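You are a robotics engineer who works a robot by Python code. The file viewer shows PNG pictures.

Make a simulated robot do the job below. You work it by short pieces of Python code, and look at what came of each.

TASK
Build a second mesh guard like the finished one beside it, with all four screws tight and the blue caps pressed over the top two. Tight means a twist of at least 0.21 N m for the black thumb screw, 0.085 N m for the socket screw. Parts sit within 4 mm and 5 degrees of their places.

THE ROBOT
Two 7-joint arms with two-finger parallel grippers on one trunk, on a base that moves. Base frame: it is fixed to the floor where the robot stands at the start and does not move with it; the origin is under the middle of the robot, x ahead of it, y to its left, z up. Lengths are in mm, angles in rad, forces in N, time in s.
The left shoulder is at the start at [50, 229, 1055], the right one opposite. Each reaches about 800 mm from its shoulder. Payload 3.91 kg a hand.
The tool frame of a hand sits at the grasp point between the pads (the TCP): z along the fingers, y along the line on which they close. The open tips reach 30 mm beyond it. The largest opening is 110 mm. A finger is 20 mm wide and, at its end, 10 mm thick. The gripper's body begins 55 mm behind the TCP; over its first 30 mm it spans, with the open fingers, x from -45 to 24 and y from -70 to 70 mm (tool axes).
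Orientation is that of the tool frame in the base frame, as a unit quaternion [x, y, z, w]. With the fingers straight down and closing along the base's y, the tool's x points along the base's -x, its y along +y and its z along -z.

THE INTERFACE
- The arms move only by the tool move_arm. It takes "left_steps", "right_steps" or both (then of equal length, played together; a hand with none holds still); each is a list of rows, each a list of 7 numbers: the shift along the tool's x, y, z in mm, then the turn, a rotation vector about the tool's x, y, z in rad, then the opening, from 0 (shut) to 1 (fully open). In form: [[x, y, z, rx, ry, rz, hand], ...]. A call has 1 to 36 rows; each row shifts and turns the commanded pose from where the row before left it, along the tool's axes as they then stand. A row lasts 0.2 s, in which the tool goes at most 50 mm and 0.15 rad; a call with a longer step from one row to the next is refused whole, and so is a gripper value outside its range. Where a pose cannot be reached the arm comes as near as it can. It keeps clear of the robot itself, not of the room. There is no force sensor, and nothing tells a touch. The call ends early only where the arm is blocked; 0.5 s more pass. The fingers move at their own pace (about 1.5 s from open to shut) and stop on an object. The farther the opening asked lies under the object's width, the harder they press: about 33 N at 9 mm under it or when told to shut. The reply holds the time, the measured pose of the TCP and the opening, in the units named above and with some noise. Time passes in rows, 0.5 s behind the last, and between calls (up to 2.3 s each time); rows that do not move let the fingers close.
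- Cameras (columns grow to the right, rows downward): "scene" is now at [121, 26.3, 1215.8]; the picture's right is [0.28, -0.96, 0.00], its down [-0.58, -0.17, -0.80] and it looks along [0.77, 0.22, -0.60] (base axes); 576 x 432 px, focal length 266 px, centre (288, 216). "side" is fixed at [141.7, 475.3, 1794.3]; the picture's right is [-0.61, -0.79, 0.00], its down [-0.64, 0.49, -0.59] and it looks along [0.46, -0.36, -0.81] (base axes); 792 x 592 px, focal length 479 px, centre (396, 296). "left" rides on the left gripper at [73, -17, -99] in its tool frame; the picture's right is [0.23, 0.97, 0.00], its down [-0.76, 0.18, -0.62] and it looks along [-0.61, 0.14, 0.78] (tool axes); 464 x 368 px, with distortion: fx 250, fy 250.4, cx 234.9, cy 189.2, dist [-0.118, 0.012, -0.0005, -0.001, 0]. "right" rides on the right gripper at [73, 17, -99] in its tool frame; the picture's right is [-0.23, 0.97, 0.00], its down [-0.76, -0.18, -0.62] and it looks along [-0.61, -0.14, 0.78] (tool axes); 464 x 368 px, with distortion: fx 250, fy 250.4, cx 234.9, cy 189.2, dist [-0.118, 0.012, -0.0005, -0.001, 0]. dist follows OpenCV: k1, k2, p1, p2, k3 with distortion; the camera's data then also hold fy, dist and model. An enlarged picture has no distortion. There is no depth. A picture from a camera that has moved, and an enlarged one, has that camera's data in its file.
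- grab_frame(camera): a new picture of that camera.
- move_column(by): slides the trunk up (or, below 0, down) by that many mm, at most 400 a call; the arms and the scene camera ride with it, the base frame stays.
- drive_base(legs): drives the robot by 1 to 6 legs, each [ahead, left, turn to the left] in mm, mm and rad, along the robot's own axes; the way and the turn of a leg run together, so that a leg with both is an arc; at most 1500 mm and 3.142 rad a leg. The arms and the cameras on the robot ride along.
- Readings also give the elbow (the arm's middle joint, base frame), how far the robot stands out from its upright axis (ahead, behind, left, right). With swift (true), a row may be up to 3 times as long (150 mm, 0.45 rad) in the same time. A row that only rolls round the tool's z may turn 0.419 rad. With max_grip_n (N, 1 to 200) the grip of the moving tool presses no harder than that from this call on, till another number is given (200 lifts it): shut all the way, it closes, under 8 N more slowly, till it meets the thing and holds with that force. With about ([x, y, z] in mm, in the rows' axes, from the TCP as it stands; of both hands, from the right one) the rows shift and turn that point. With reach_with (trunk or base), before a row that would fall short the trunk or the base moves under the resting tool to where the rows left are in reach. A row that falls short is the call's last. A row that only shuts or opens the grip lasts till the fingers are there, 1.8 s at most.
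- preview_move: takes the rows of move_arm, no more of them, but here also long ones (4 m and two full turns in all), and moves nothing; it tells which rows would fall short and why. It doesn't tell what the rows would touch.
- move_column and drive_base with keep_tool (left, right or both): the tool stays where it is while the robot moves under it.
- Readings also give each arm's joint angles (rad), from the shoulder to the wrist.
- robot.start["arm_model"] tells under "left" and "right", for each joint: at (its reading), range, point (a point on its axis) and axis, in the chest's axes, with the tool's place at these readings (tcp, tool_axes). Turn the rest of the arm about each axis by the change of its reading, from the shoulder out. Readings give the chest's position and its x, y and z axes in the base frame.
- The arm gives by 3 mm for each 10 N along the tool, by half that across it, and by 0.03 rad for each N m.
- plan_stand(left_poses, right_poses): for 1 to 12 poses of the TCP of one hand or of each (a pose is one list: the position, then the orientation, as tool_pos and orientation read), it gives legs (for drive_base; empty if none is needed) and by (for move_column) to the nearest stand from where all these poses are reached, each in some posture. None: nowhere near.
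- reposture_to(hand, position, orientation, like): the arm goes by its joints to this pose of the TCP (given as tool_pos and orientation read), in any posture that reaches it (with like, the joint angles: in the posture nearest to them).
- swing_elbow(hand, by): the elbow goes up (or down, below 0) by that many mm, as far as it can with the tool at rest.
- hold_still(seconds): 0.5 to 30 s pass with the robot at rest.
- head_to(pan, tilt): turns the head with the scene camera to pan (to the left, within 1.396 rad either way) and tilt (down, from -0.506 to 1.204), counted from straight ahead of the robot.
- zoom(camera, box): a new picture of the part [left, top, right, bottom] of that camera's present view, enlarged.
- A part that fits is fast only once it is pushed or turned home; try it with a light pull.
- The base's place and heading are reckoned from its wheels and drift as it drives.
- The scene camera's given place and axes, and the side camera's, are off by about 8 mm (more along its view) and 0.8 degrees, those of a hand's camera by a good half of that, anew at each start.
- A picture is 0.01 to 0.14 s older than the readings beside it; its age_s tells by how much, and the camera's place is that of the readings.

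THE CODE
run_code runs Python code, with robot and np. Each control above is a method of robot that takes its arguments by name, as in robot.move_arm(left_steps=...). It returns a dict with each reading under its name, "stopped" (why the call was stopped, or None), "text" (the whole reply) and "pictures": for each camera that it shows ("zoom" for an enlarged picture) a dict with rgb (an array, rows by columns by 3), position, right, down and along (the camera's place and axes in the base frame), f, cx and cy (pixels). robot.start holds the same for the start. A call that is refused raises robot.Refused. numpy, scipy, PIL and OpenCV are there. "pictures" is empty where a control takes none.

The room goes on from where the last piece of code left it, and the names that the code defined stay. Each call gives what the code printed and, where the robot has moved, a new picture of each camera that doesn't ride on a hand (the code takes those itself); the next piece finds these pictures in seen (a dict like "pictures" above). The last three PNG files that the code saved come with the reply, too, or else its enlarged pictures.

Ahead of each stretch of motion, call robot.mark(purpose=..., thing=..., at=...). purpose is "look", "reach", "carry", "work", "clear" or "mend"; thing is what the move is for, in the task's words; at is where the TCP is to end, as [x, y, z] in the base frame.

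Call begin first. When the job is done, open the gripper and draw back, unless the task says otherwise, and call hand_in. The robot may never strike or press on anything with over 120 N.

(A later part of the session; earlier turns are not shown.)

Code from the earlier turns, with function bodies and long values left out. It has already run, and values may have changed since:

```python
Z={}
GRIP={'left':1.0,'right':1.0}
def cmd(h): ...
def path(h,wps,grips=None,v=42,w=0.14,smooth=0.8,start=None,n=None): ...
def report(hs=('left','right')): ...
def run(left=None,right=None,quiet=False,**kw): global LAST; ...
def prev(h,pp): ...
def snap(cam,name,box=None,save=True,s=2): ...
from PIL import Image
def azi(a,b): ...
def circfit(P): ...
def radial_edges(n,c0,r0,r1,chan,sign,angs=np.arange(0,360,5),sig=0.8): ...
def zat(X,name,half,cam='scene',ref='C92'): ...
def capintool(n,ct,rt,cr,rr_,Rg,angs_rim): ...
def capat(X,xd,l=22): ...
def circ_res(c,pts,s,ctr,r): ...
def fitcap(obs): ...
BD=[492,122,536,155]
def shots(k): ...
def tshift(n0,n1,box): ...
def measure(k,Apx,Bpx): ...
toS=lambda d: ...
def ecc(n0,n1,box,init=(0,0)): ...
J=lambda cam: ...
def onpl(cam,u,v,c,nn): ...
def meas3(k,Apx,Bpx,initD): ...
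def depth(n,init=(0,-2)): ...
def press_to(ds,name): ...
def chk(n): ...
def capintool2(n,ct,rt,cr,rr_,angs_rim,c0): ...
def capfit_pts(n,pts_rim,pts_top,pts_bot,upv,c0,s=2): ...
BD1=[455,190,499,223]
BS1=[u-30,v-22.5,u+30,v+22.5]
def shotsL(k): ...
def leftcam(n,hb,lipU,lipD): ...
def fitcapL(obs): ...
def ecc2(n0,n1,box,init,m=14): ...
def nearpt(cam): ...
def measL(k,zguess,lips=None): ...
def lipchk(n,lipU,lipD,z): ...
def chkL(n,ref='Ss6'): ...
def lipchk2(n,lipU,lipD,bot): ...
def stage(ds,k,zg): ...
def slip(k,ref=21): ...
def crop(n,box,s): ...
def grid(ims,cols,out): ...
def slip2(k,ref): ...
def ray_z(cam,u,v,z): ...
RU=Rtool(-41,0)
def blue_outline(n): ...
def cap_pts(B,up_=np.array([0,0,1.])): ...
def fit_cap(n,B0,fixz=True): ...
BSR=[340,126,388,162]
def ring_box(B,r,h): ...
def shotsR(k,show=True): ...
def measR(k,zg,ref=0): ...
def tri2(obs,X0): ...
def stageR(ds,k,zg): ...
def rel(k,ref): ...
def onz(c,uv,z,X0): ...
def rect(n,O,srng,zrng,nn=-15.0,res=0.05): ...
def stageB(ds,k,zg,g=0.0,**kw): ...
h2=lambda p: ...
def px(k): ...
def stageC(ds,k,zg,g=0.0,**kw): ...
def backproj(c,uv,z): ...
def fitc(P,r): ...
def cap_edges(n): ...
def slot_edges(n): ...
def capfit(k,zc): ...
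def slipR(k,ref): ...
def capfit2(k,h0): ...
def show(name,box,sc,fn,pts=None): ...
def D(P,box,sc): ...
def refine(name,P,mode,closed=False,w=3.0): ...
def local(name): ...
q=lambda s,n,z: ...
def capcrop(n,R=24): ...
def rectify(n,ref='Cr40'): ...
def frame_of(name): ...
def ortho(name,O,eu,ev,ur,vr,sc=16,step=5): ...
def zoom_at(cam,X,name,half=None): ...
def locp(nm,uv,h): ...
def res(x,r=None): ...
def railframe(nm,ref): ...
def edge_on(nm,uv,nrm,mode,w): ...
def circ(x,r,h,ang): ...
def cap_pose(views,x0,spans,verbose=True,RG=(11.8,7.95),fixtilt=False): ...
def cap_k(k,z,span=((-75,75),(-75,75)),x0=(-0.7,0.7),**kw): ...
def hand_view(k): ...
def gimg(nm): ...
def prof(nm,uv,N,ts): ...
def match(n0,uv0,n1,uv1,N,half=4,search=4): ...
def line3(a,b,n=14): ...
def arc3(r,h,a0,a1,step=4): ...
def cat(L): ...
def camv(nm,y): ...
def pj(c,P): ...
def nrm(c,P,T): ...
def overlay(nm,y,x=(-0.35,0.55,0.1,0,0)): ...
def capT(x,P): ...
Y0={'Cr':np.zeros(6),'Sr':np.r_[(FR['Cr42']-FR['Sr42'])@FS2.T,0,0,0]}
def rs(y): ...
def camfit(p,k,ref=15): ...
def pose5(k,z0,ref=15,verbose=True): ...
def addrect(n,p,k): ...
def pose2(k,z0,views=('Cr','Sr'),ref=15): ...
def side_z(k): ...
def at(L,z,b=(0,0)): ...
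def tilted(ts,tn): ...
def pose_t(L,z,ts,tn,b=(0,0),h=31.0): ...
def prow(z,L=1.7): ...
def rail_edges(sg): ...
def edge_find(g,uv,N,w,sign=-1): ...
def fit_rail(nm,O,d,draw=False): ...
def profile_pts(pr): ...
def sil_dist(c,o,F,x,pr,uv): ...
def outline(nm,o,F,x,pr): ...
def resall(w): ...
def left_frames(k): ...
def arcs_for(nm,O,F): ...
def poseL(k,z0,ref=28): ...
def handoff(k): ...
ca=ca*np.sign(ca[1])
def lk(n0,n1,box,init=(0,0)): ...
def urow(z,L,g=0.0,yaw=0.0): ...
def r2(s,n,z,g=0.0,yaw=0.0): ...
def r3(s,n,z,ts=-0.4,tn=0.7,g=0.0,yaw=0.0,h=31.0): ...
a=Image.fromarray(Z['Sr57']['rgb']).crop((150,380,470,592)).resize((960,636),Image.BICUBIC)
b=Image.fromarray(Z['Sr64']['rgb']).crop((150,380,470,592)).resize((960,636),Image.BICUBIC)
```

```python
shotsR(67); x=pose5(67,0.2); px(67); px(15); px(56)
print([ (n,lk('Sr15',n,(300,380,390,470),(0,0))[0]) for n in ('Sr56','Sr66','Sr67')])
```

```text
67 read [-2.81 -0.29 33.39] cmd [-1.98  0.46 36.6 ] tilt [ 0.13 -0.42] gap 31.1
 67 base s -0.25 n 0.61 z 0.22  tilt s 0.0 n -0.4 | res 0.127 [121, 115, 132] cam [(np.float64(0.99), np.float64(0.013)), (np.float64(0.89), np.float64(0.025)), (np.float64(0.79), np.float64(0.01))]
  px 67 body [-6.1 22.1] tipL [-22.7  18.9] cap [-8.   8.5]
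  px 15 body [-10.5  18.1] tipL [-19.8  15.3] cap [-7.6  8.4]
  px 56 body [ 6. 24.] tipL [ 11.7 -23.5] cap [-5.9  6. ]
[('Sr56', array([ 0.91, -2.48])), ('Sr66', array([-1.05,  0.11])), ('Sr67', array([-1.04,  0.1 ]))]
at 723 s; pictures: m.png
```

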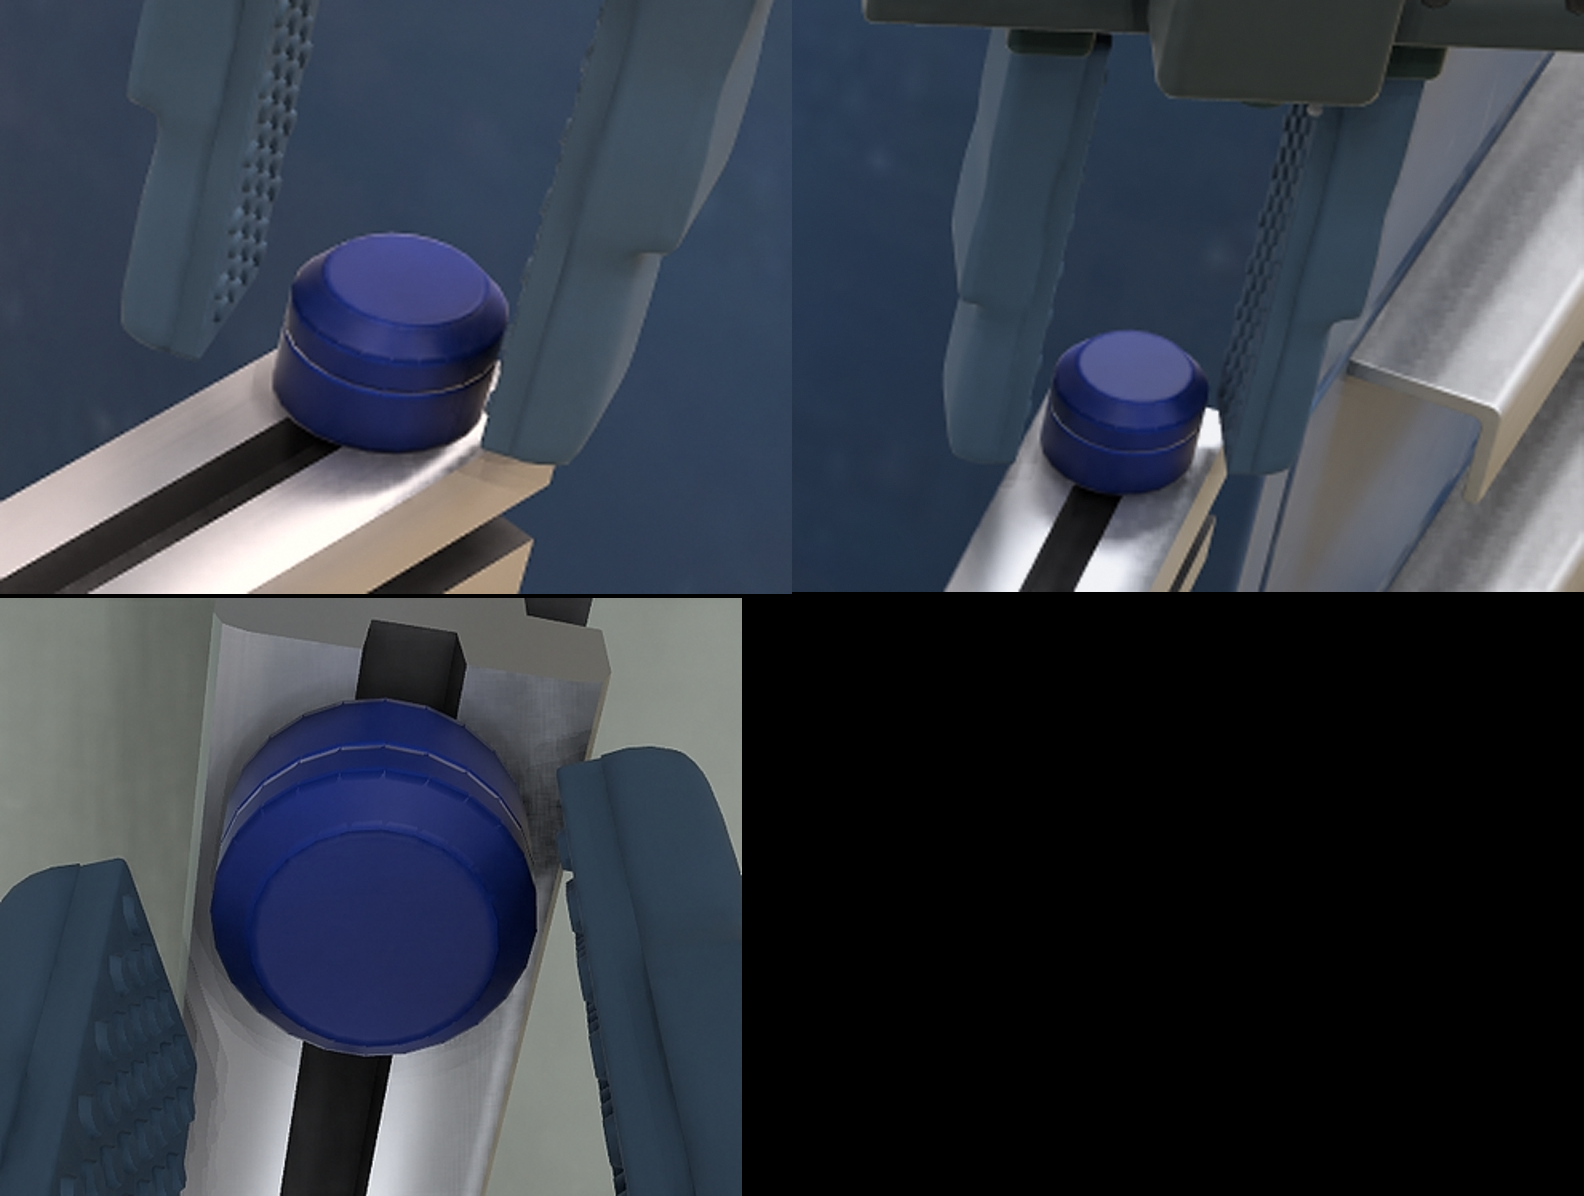

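```python
def offs(k,cap=(-0.35,0.57)): 
    h=handoff(k); return h.round(2),round(float((h[:2]-cap)@ca-0.57),2)
cs,cn=-0.7,0.12
robot.mark(purpose='reach',thing='right blue cap, for a light pull check',at=[float(v) for v in r3(cs,cn,37.3,-0.15,0.35)[0]])
run(right=[r3(cs,cn,37.3,-0.15,0.35,g=0.28)],quiet=True); shotsR(68); x=pose5(68,0.1); print(offs(68))
```

```text
68 read [-1.61 -0.46 33.8 ] cmd [-0.62 -0.06 37.3 ] tilt [ 0.14 -0.5 ] gap 31.1
 68 base s -0.33 n 0.46 z 0.03  tilt s -0.1 n 0.2 | res 0.052 [122, 117, 134] cam [(np.float64(1.0), np.float64(0.019)), (np.float64(0.94), np.float64(0.018)), (np.float64(0.84), np.float64(0.013))]
(array([-3.34,  0.91,  7.96]), 0.82)
at 724 s; pictures: scene, side, m.png
```

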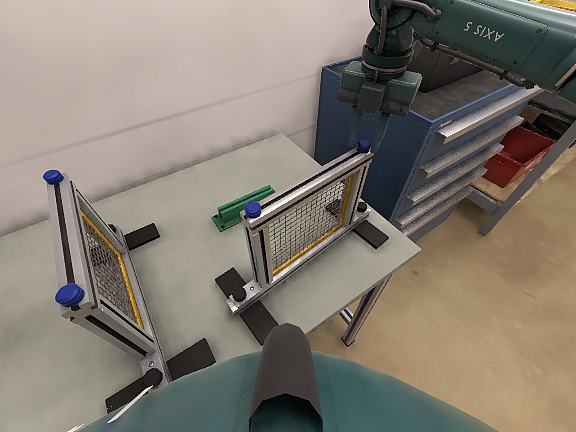

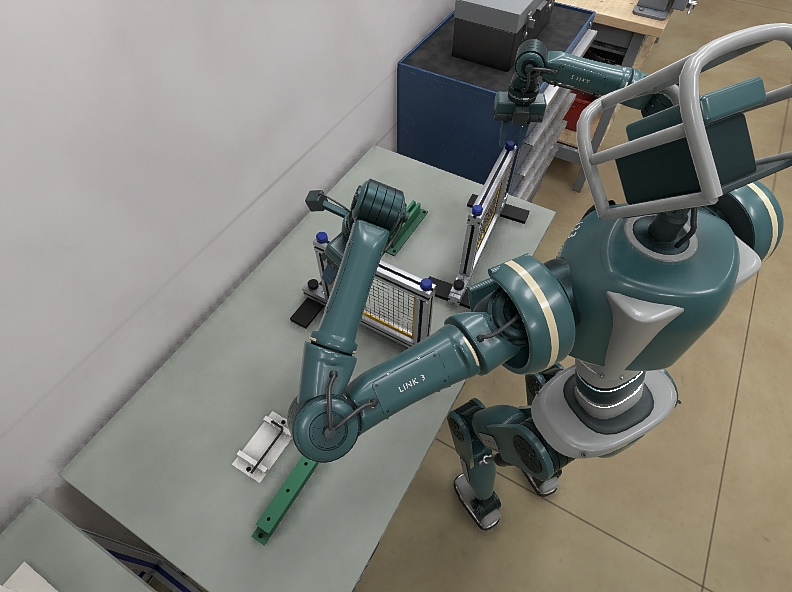

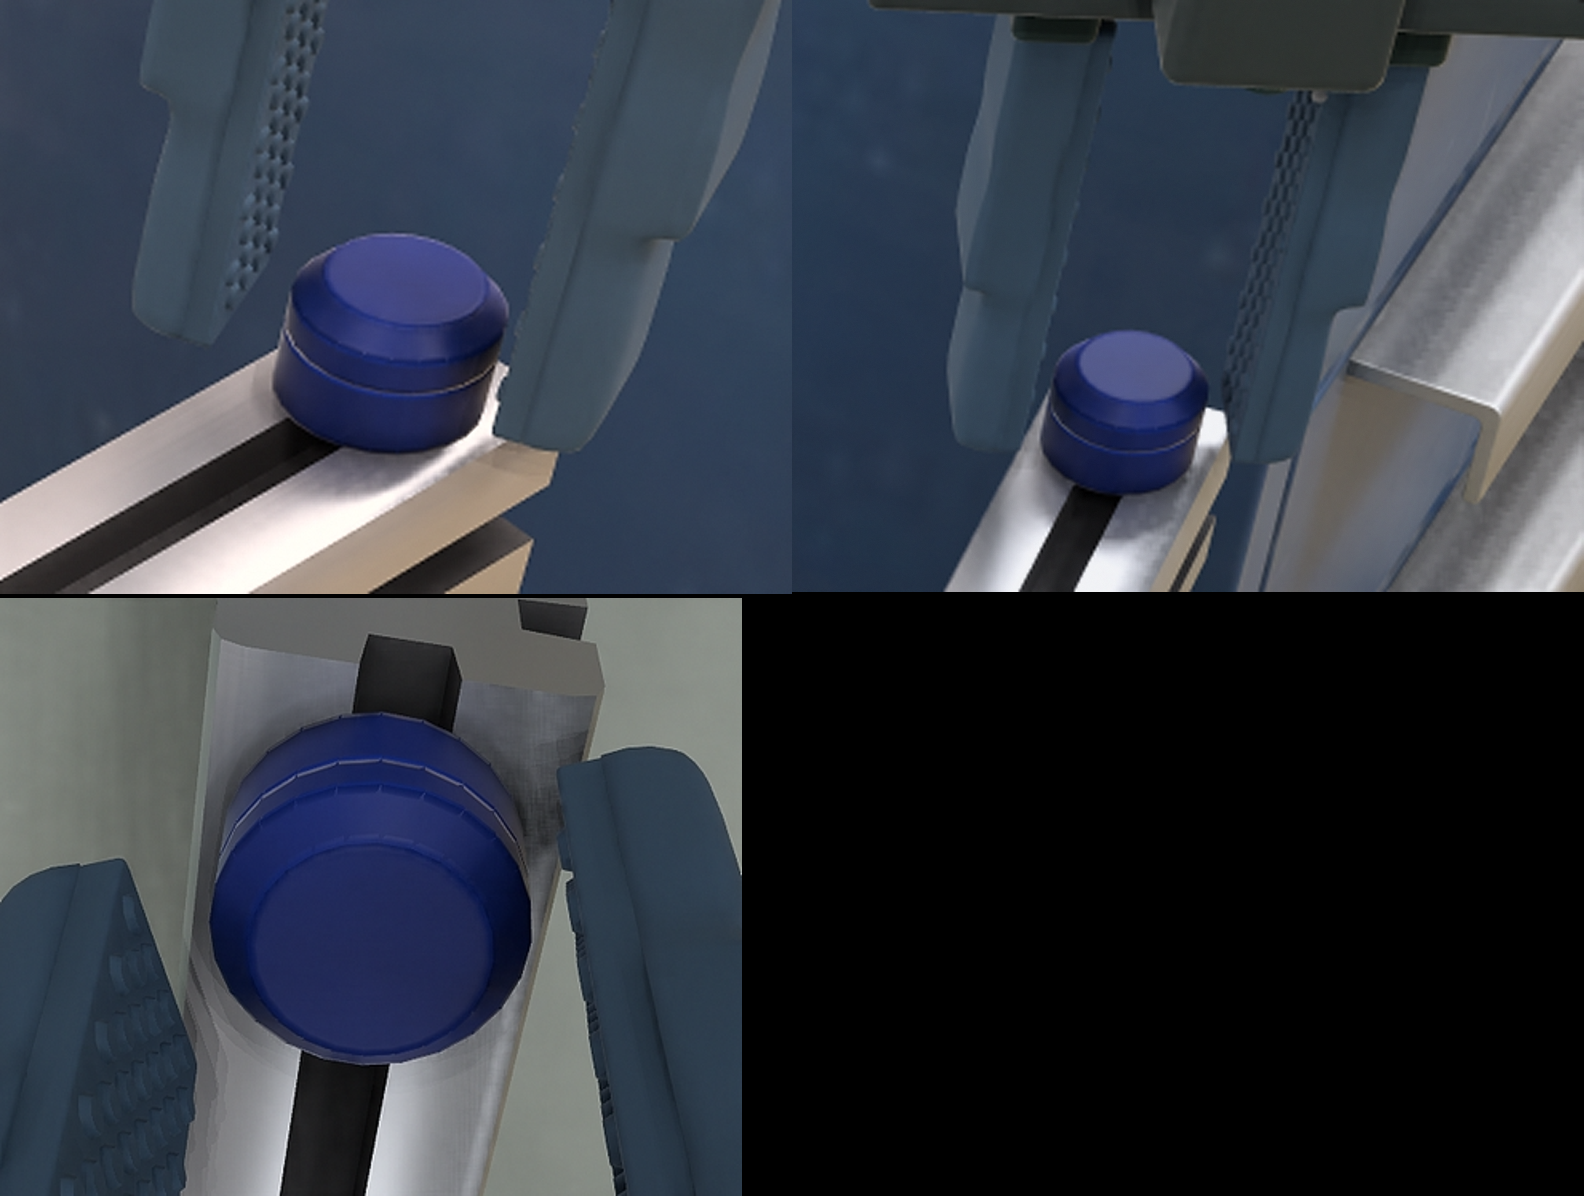

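```python
cs,cn=np.array([cs,cn])-0.6*ca
run(right=[r3(cs,cn,37.3,-0.1,0.25,g=0.28)],quiet=True); shotsR(69,show=False); h,off=offs(69,(-0.33,0.48)); print(h,off)
if -0.25<off<0.45:
    robot.mark(purpose='work',thing='light pull check on the right blue cap',at=[float(v) for v in r3(cs,cn,38.3,-0.1,0.25)[0]])
    run(right=[r3(cs,cn,37.3,-0.1,0.25,g=0.0)],quiet=True,max_grip_n=4); shotsR(70); x=pose5(70,0.1); print(offs(70,(-0.33,0.48)))
```

```text
69 read [-0.67 -0.7  35.52] cmd [-0.43 -0.56 37.3 ] tilt [ 0.16 -0.49] gap 31.1
[-2.57  0.32  8.31] 0.09
70 read [-1.32  0.05 35.  ] cmd [-0.43 -0.56 37.3 ] tilt [-0.27 -0.26] gap 22.9
 70 base s -0.34 n 0.45 z 0.07  tilt s -0.0 n 0.1 | res 0.038 [115, 118, 132] cam [(np.float64(0.89), np.float64(0.011)), (np.float64(0.85), np.float64(0.014)), (np.float64(0.86), np.float64(0.01))]
(array([-2.39,  0.28,  8.65]), -0.02)
at 725 s; pictures: scene, side, m.png
```

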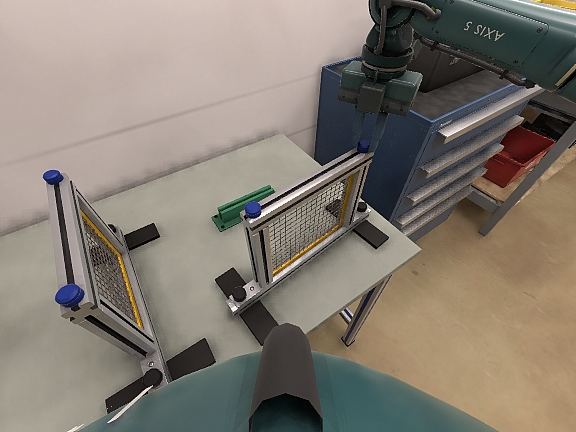

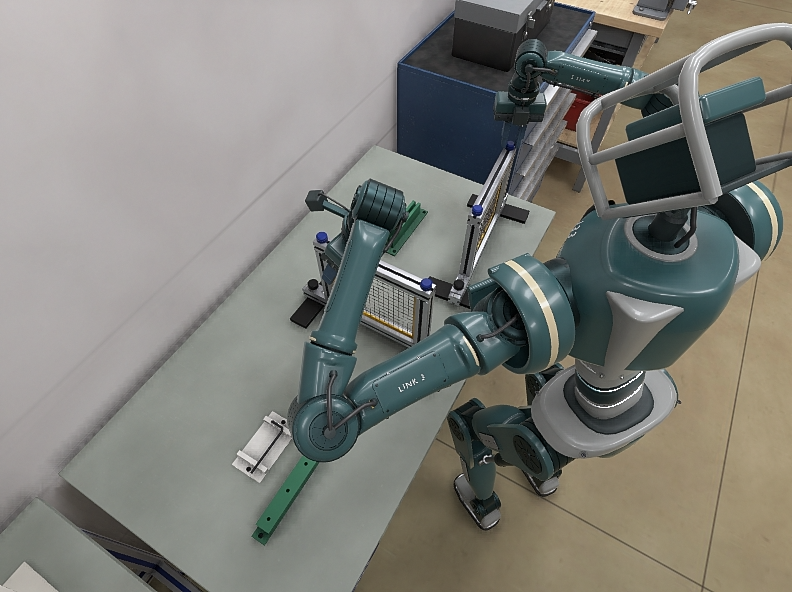

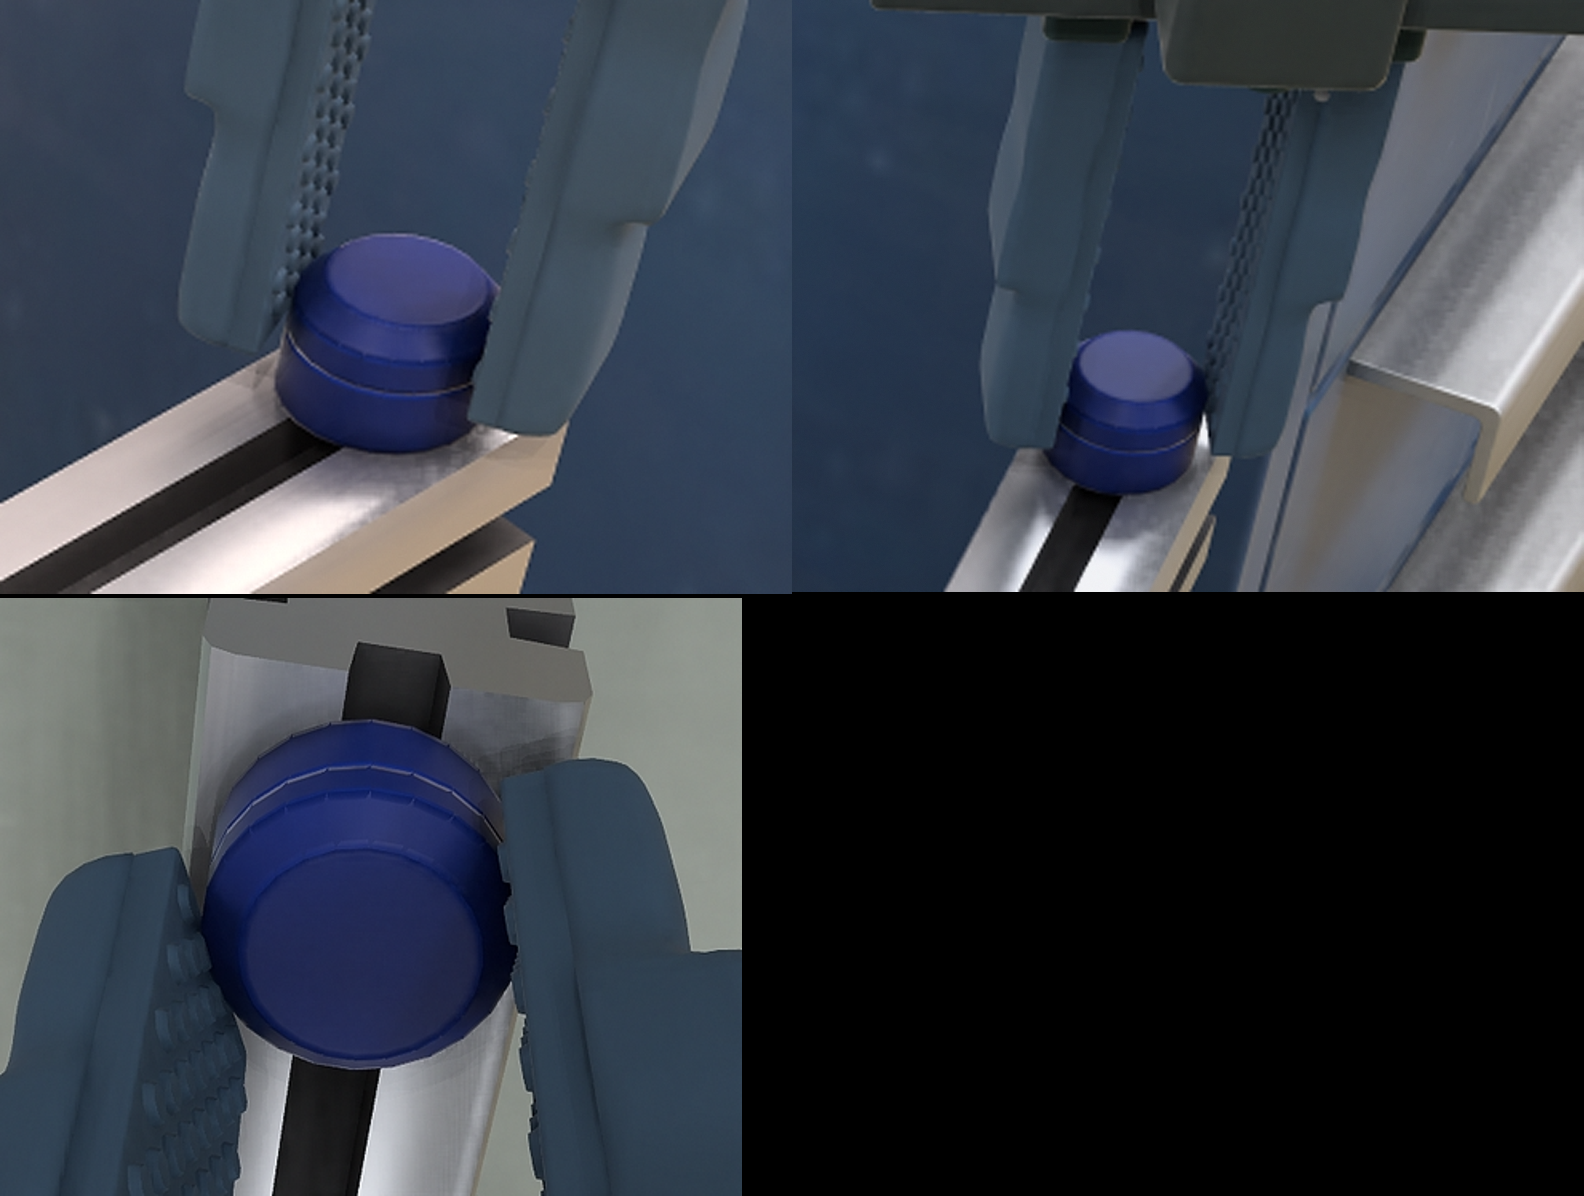

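```python
run(right=[r3(cs,cn,37.85,-0.1,0.25),r3(cs,cn,38.4,-0.1,0.25)],quiet=True); shotsR(71); x=pose5(71,0.1); print(offs(71,(-0.33,0.48)))
print('hand body px',lk('Sr70','Sr71',(385,45,590,100)),'cap px',lk('Sr70','Sr71',(300,380,390,470)))
```

```text
71 read [-1.21  0.09 35.07] cmd [-0.43 -0.58 38.4 ] tilt [-0.22 -0.21] gap 22.9
 71 base s -0.33 n 0.47 z 0.06  tilt s 0.0 n 0.1 | res 0.036 [115, 116, 133] cam [(np.float64(0.89), np.float64(0.021)), (np.float64(0.85), np.float64(0.014)), (np.float64(0.84), np.float64(0.012))]
(array([-2.4 ,  0.29,  8.6 ]), -0.0)
hand body px (array([-0.26, -0.64]), 0.956) cap px (array([-0.08, -0.16]), 0.999)
at 726 s; pictures: scene, side, m.png
```

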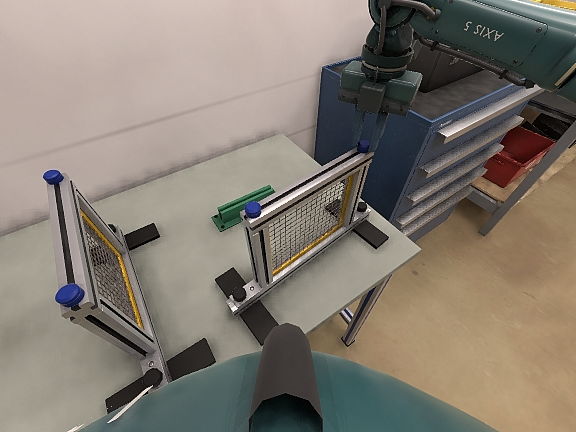

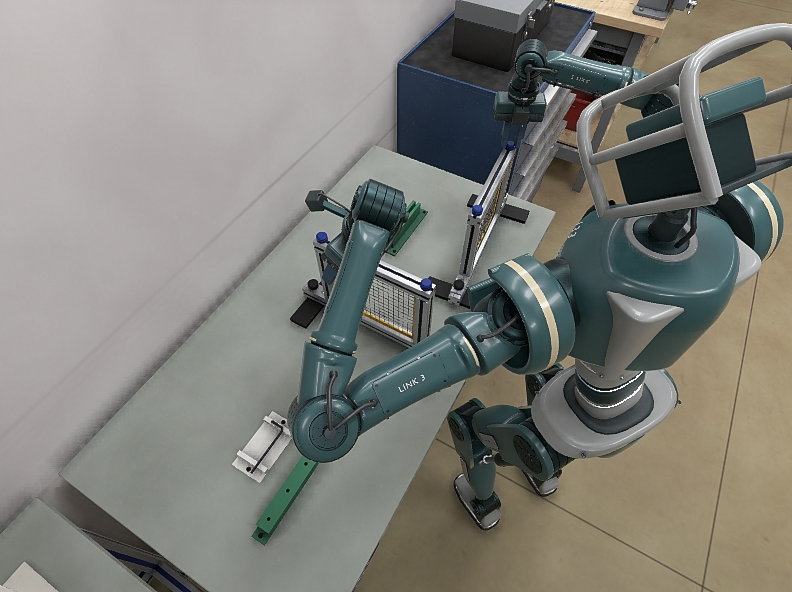

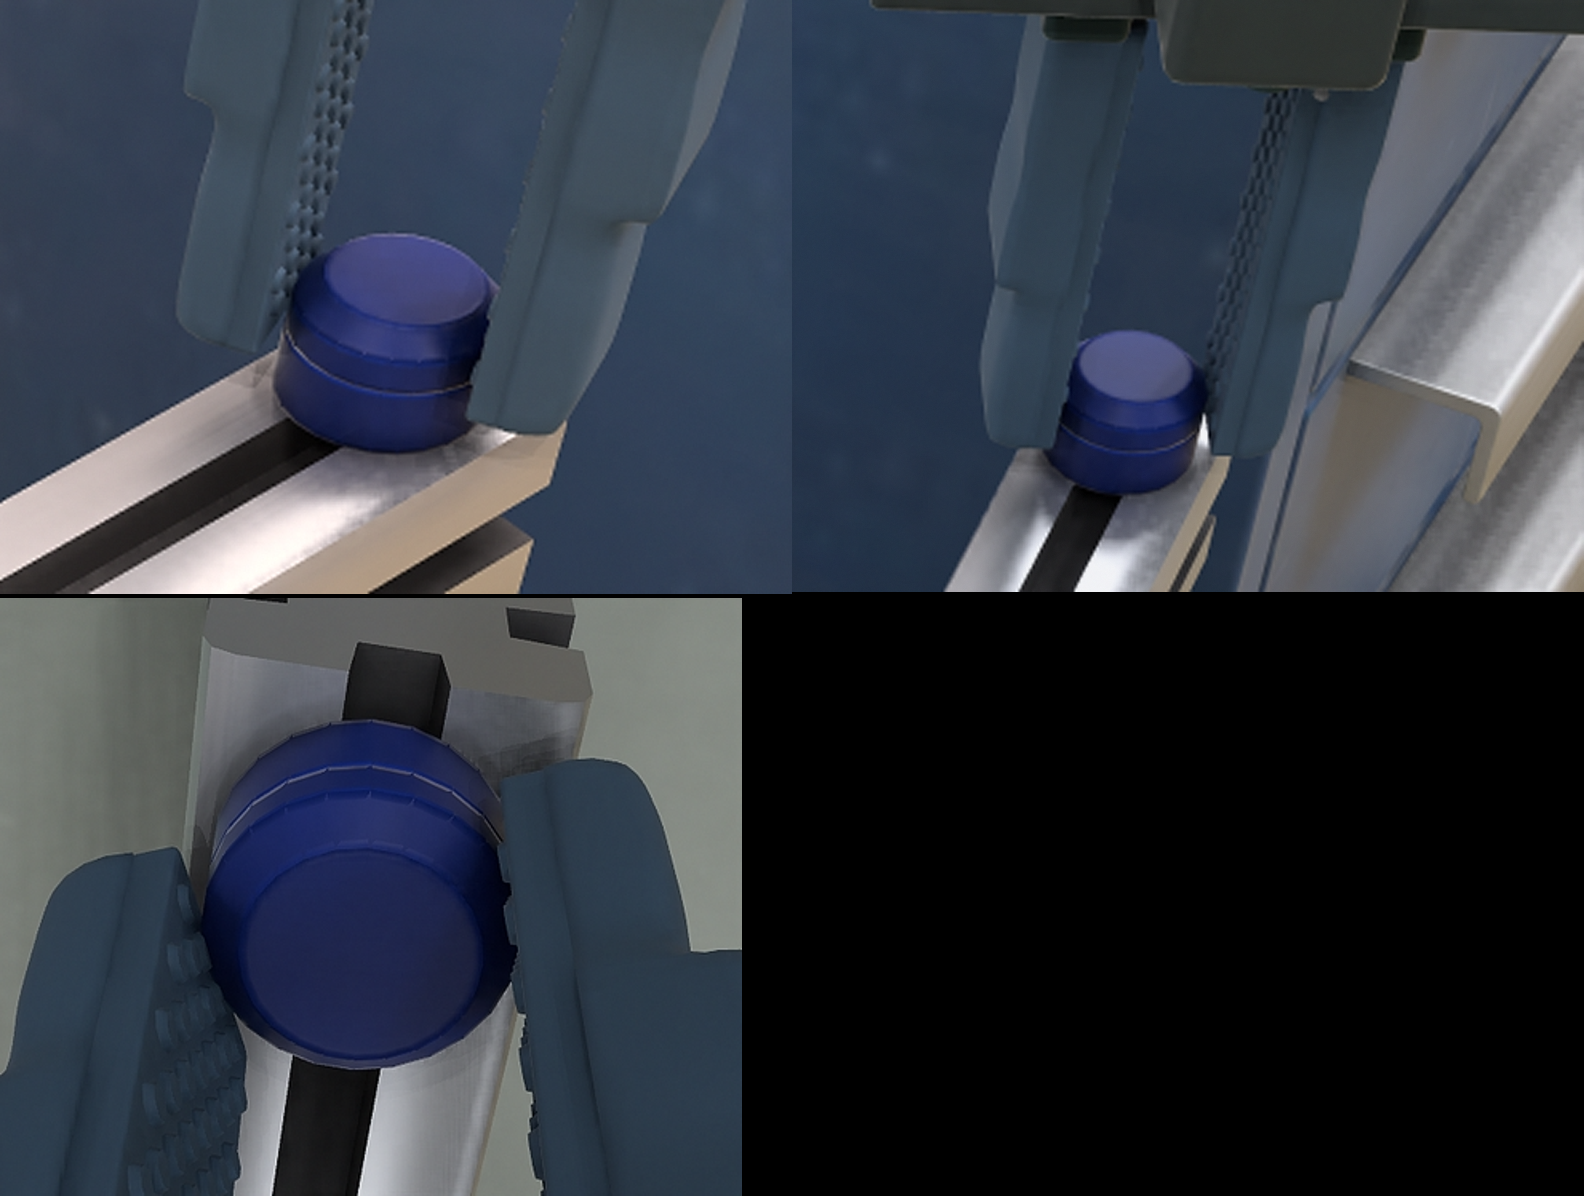

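```python
robot.mark(purpose='clear',thing='let go of the right blue cap and draw back',at=[520.,-540.,1130.])
run(right=[r3(cs,cn,38.4,-0.1,0.25,g=0.4)],quiet=True,max_grip_n=200); shotsR(72); x=pose5(72,0.1); print(offs(72,(-0.33,0.48)))
print('hand body px',lk('Sr71','Sr72',(385,45,590,100),(0,-4)),'vs open before',lk('Sr69','Sr72',(385,45,590,100),(0,-4)),'cap px',lk('Sr68','Sr72',(300,380,390,470)))
```

```text
72 read [-2.07 -0.18 36.98] cmd [-0.43 -0.58 38.4 ] tilt [0.04 0.12] gap 43.8
 72 base s -0.33 n 0.46 z 0.07  tilt s -0.0 n 0.2 | res 0.037 [122, 117, 130] cam [(np.float64(0.99), np.float64(0.017)), (np.float64(0.87), np.float64(0.013)), (np.float64(0.86), np.float64(0.008))]
(array([-2.35,  0.3 ,  9.64]), -0.01)
hand body px (array([ -0.63, -11.86]), 0.658) vs open before (array([-4.99, -9.68]), 0.74) cap px (array([0.9 , 0.17]), 0.991)
at 727 s; pictures: scene, side, m.png
```

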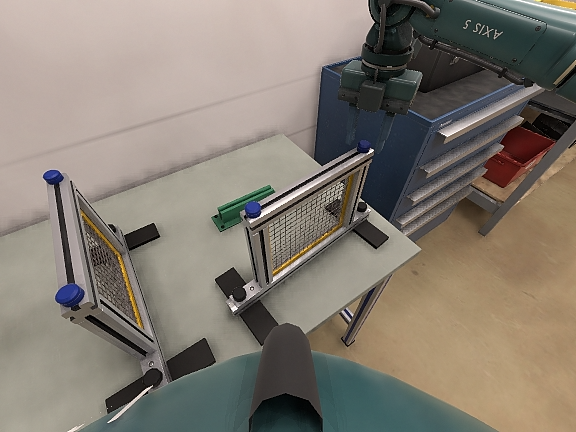

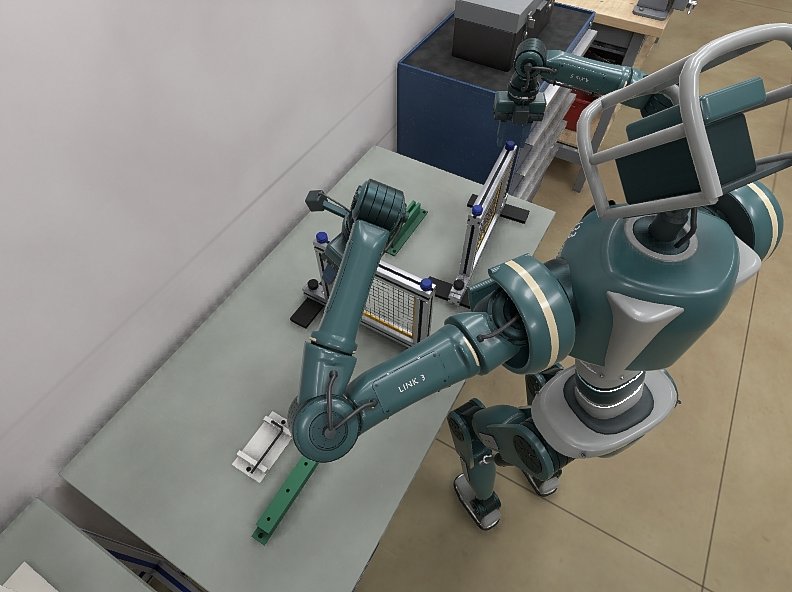

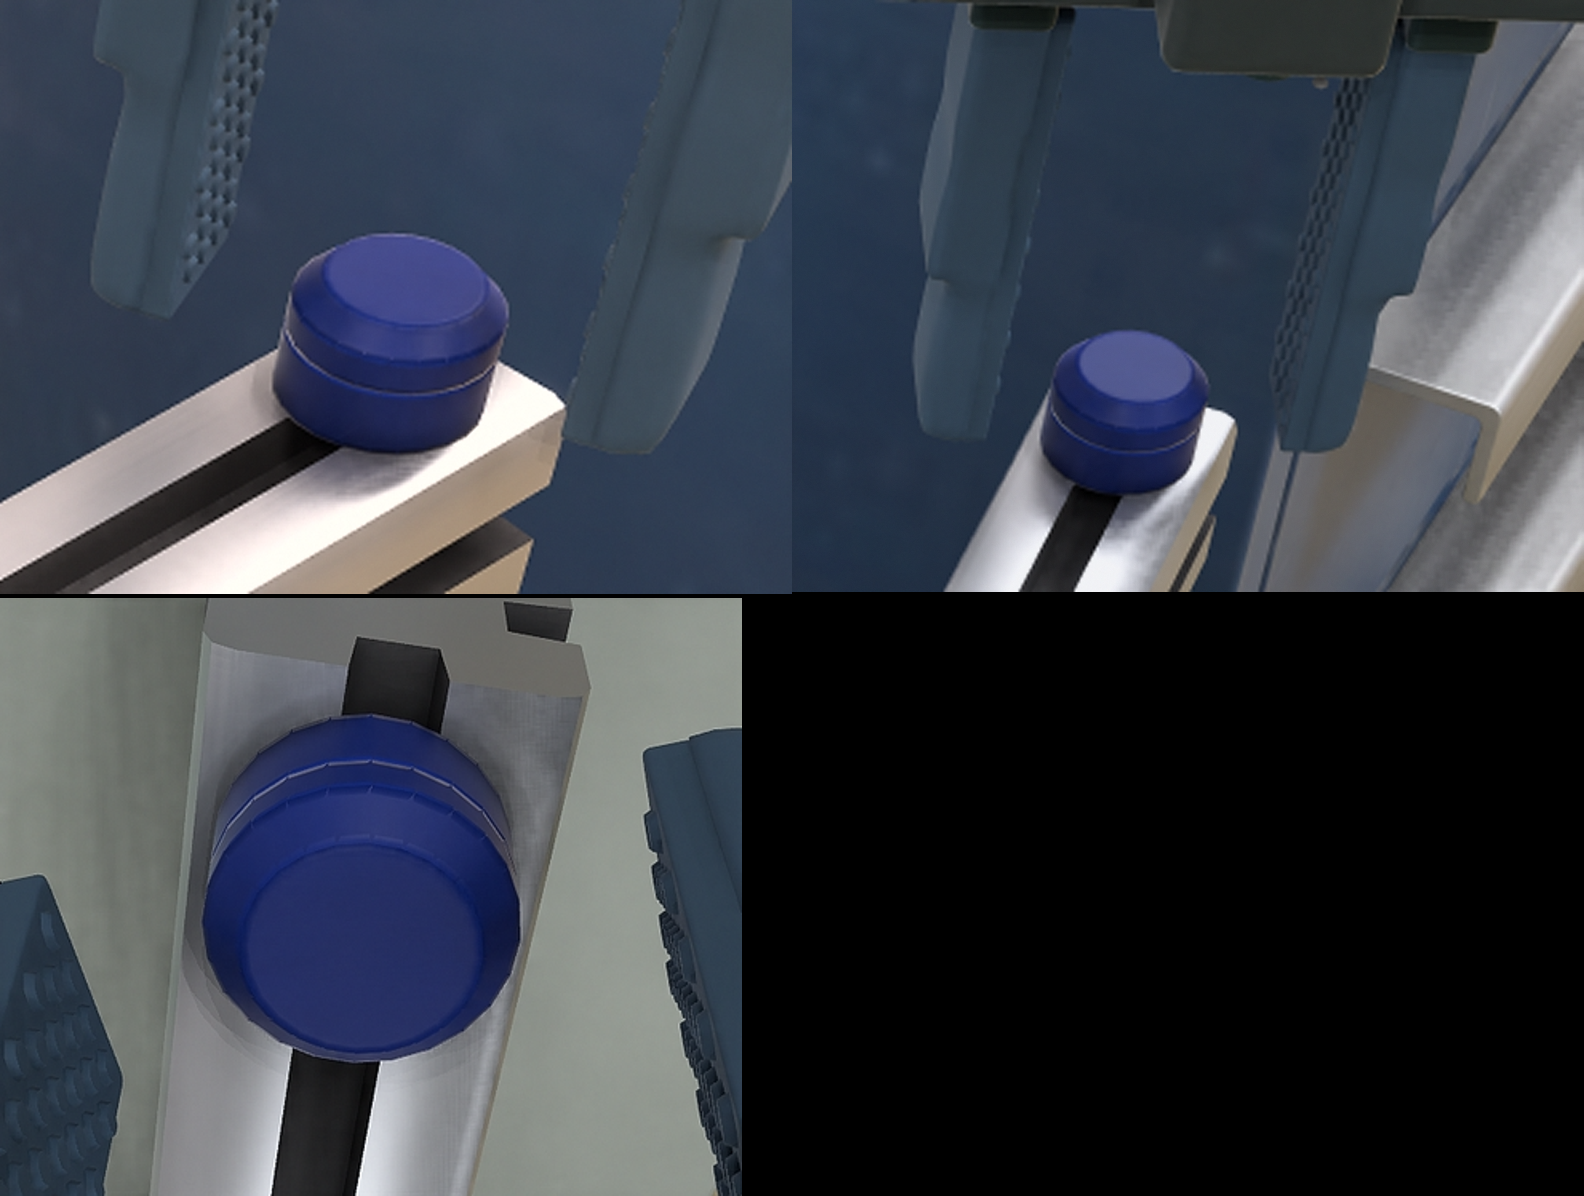

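```python
report()
P,Rn=cmd('right'); print(P,Rn,RU,GRIP)
pp=path('right',[(P+[0,0,70],Rn),(np.array([520,-540,1130.]),Rn)],grips=[0.45,0.6])
for p in pp: print(np.round(p[0],1),round(p[2],2))
r=prev('right',pp)
```

```text
left P [ 614.05  215.57 1162.76] err [-0.95  0.57  2.76] rot err mrad [-2.98  3.5  -0.53] gap 65.5 q [ 1.97  1.72 -1.27  2.4  -1.49  1.9   1.09] elb [386.3, 411.7, 1183.7]
right P [ 757.47 -361.22 1076.18] err [-0.42  1.63 -1.42] rot err mrad [-3.88  5.16  1.96] gap 43.8 q [ 1.69  0.47 -1.51  1.32 -1.5   1.71  1.37] elb [516.6, -524.3, 1224.3]
[ 757.89 -362.85 1077.6 ] [[ 0.75 -0.66  0.  ]
 [-0.66 -0.75  0.  ]
 [-0.   -0.   -1.  ]] [[ 0.75 -0.66  0.  ]
 [-0.66 -0.75  0.  ]
 [ 0.   -0.   -1.  ]] {'left': 0.6, 'right': 0.4}
[ 757.9 -362.8 1079.5] 0.4
[ 757.8 -362.9 1092.7] 0.41
[ 755.1 -364.9 1119. ] 0.43
[ 741.1 -375.3 1139.7] 0.46
[ 714.6 -395.1 1144. ] 0.48
[ 683.3 -418.4 1142.1] 0.5
[ 651.  -442.4 1139.7] 0.52
[ 619.5 -465.9 1137.4] 0.54
[ 587.9 -489.5 1135. ] 0.56
[ 556.3 -512.9 1132.7] 0.58
[ 532.2 -530.9 1130.9] 0.59
[ 521.5 -538.9 1130.1] 0.6
[ 520. -540. 1130.] 0.6
every row is in reach
at 727 s; pictures: scene, side
```

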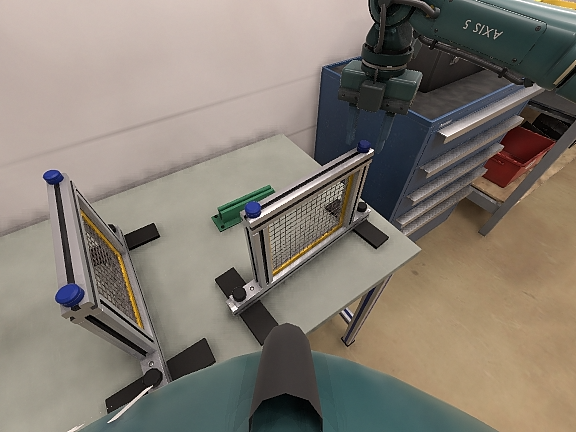

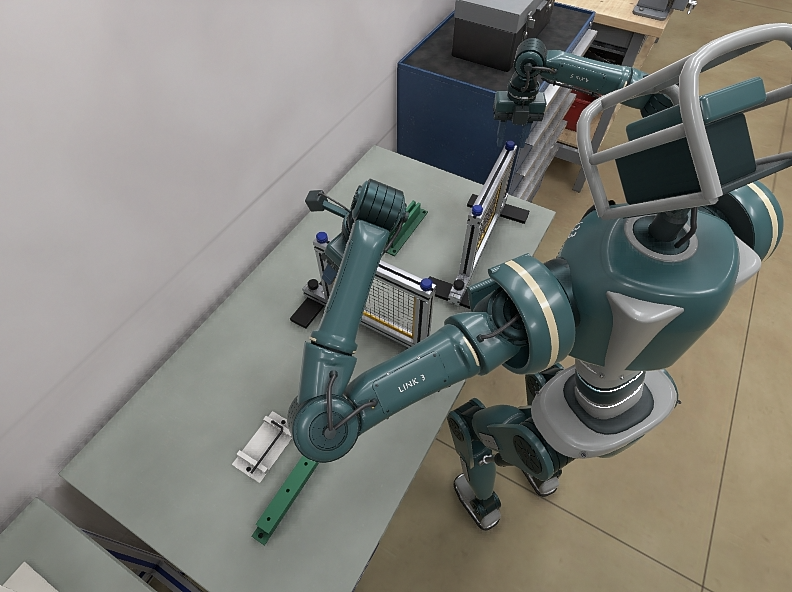

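```python
robot.mark(purpose='clear',thing='blue cap',at=[520,-540,1130])
r=run(right=pp)
```

```text
right P [ 519.02 -541.08 1127.6 ] err [-0.98 -1.08 -2.4 ] rot err mrad [-0.09 -4.18  3.05] gap 65.5 q [ 1.87  1.41 -1.43  2.06 -1.31  1.92  1.22] elb [270.5, -657.3, 1207.7]
at 730 s; pictures: scene, side
```

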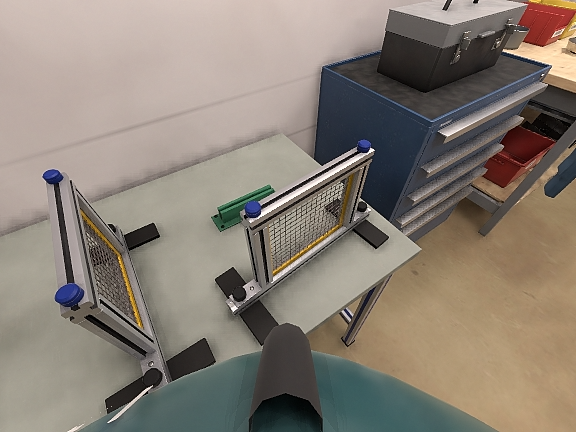

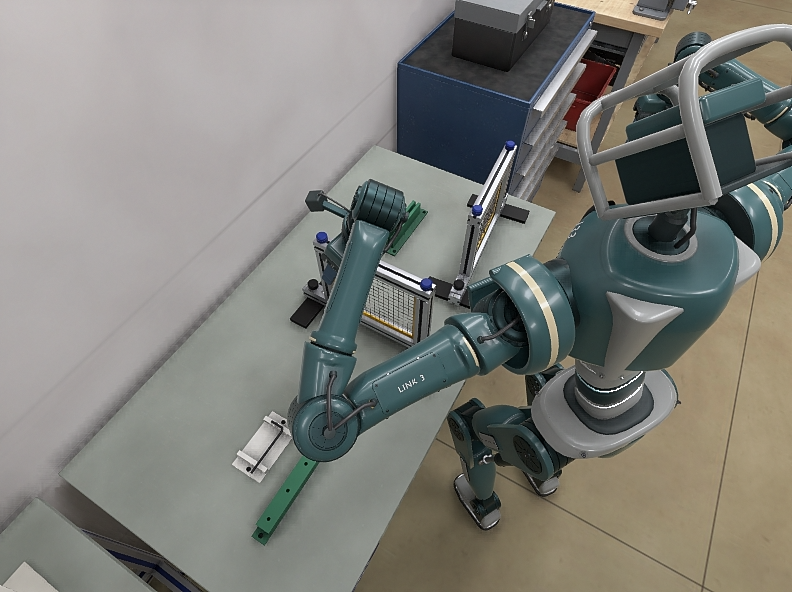

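```python
snap('scene','Cr73',BSR,save=False); snap('side','Sr73',BD,save=False)
print('right cap shift (zoom px)',lk('Sr72','Sr73',(300,380,390,470)))
snap('scene','FL',BS1,save=False); snap('side','FLs',BD1,save=False)
grid([Image.fromarray(Z['Cr73']['rgb']).resize((792,594),Image.BICUBIC),Image.fromarray(Z['Sr73']['rgb']),Image.fromarray(Z['FL']['rgb']).resize((792,594),Image.BICUBIC),Image.fromarray(Z['FLs']['rgb'])],2,'caps.png')
snap('scene','FA',(170,120,440,350),save=False); snap('side','FB',(400,125,600,325),save=False)
snap('scene','FM',(0,160,290,420),save=False); snap('side','FK',(200,380,400,560),save=False)
grid([Image.fromarray(Z['FA']['rgb']).resize((792,594),Image.BICUBIC),Image.fromarray(Z['FB']['rgb']).resize((792,594),Image.BICUBIC),Image.fromarray(Z['FM']['rgb']).resize((792,594),Image.BICUBIC),Image.fromarray(Z['FK']['rgb']).resize((792,594),Image.BICUBIC)],2,'all.png')
```

```text
right cap shift (zoom px) (array([-0.56,  0.59]), 0.954)
at 730 s; pictures: caps.png, all.png
```

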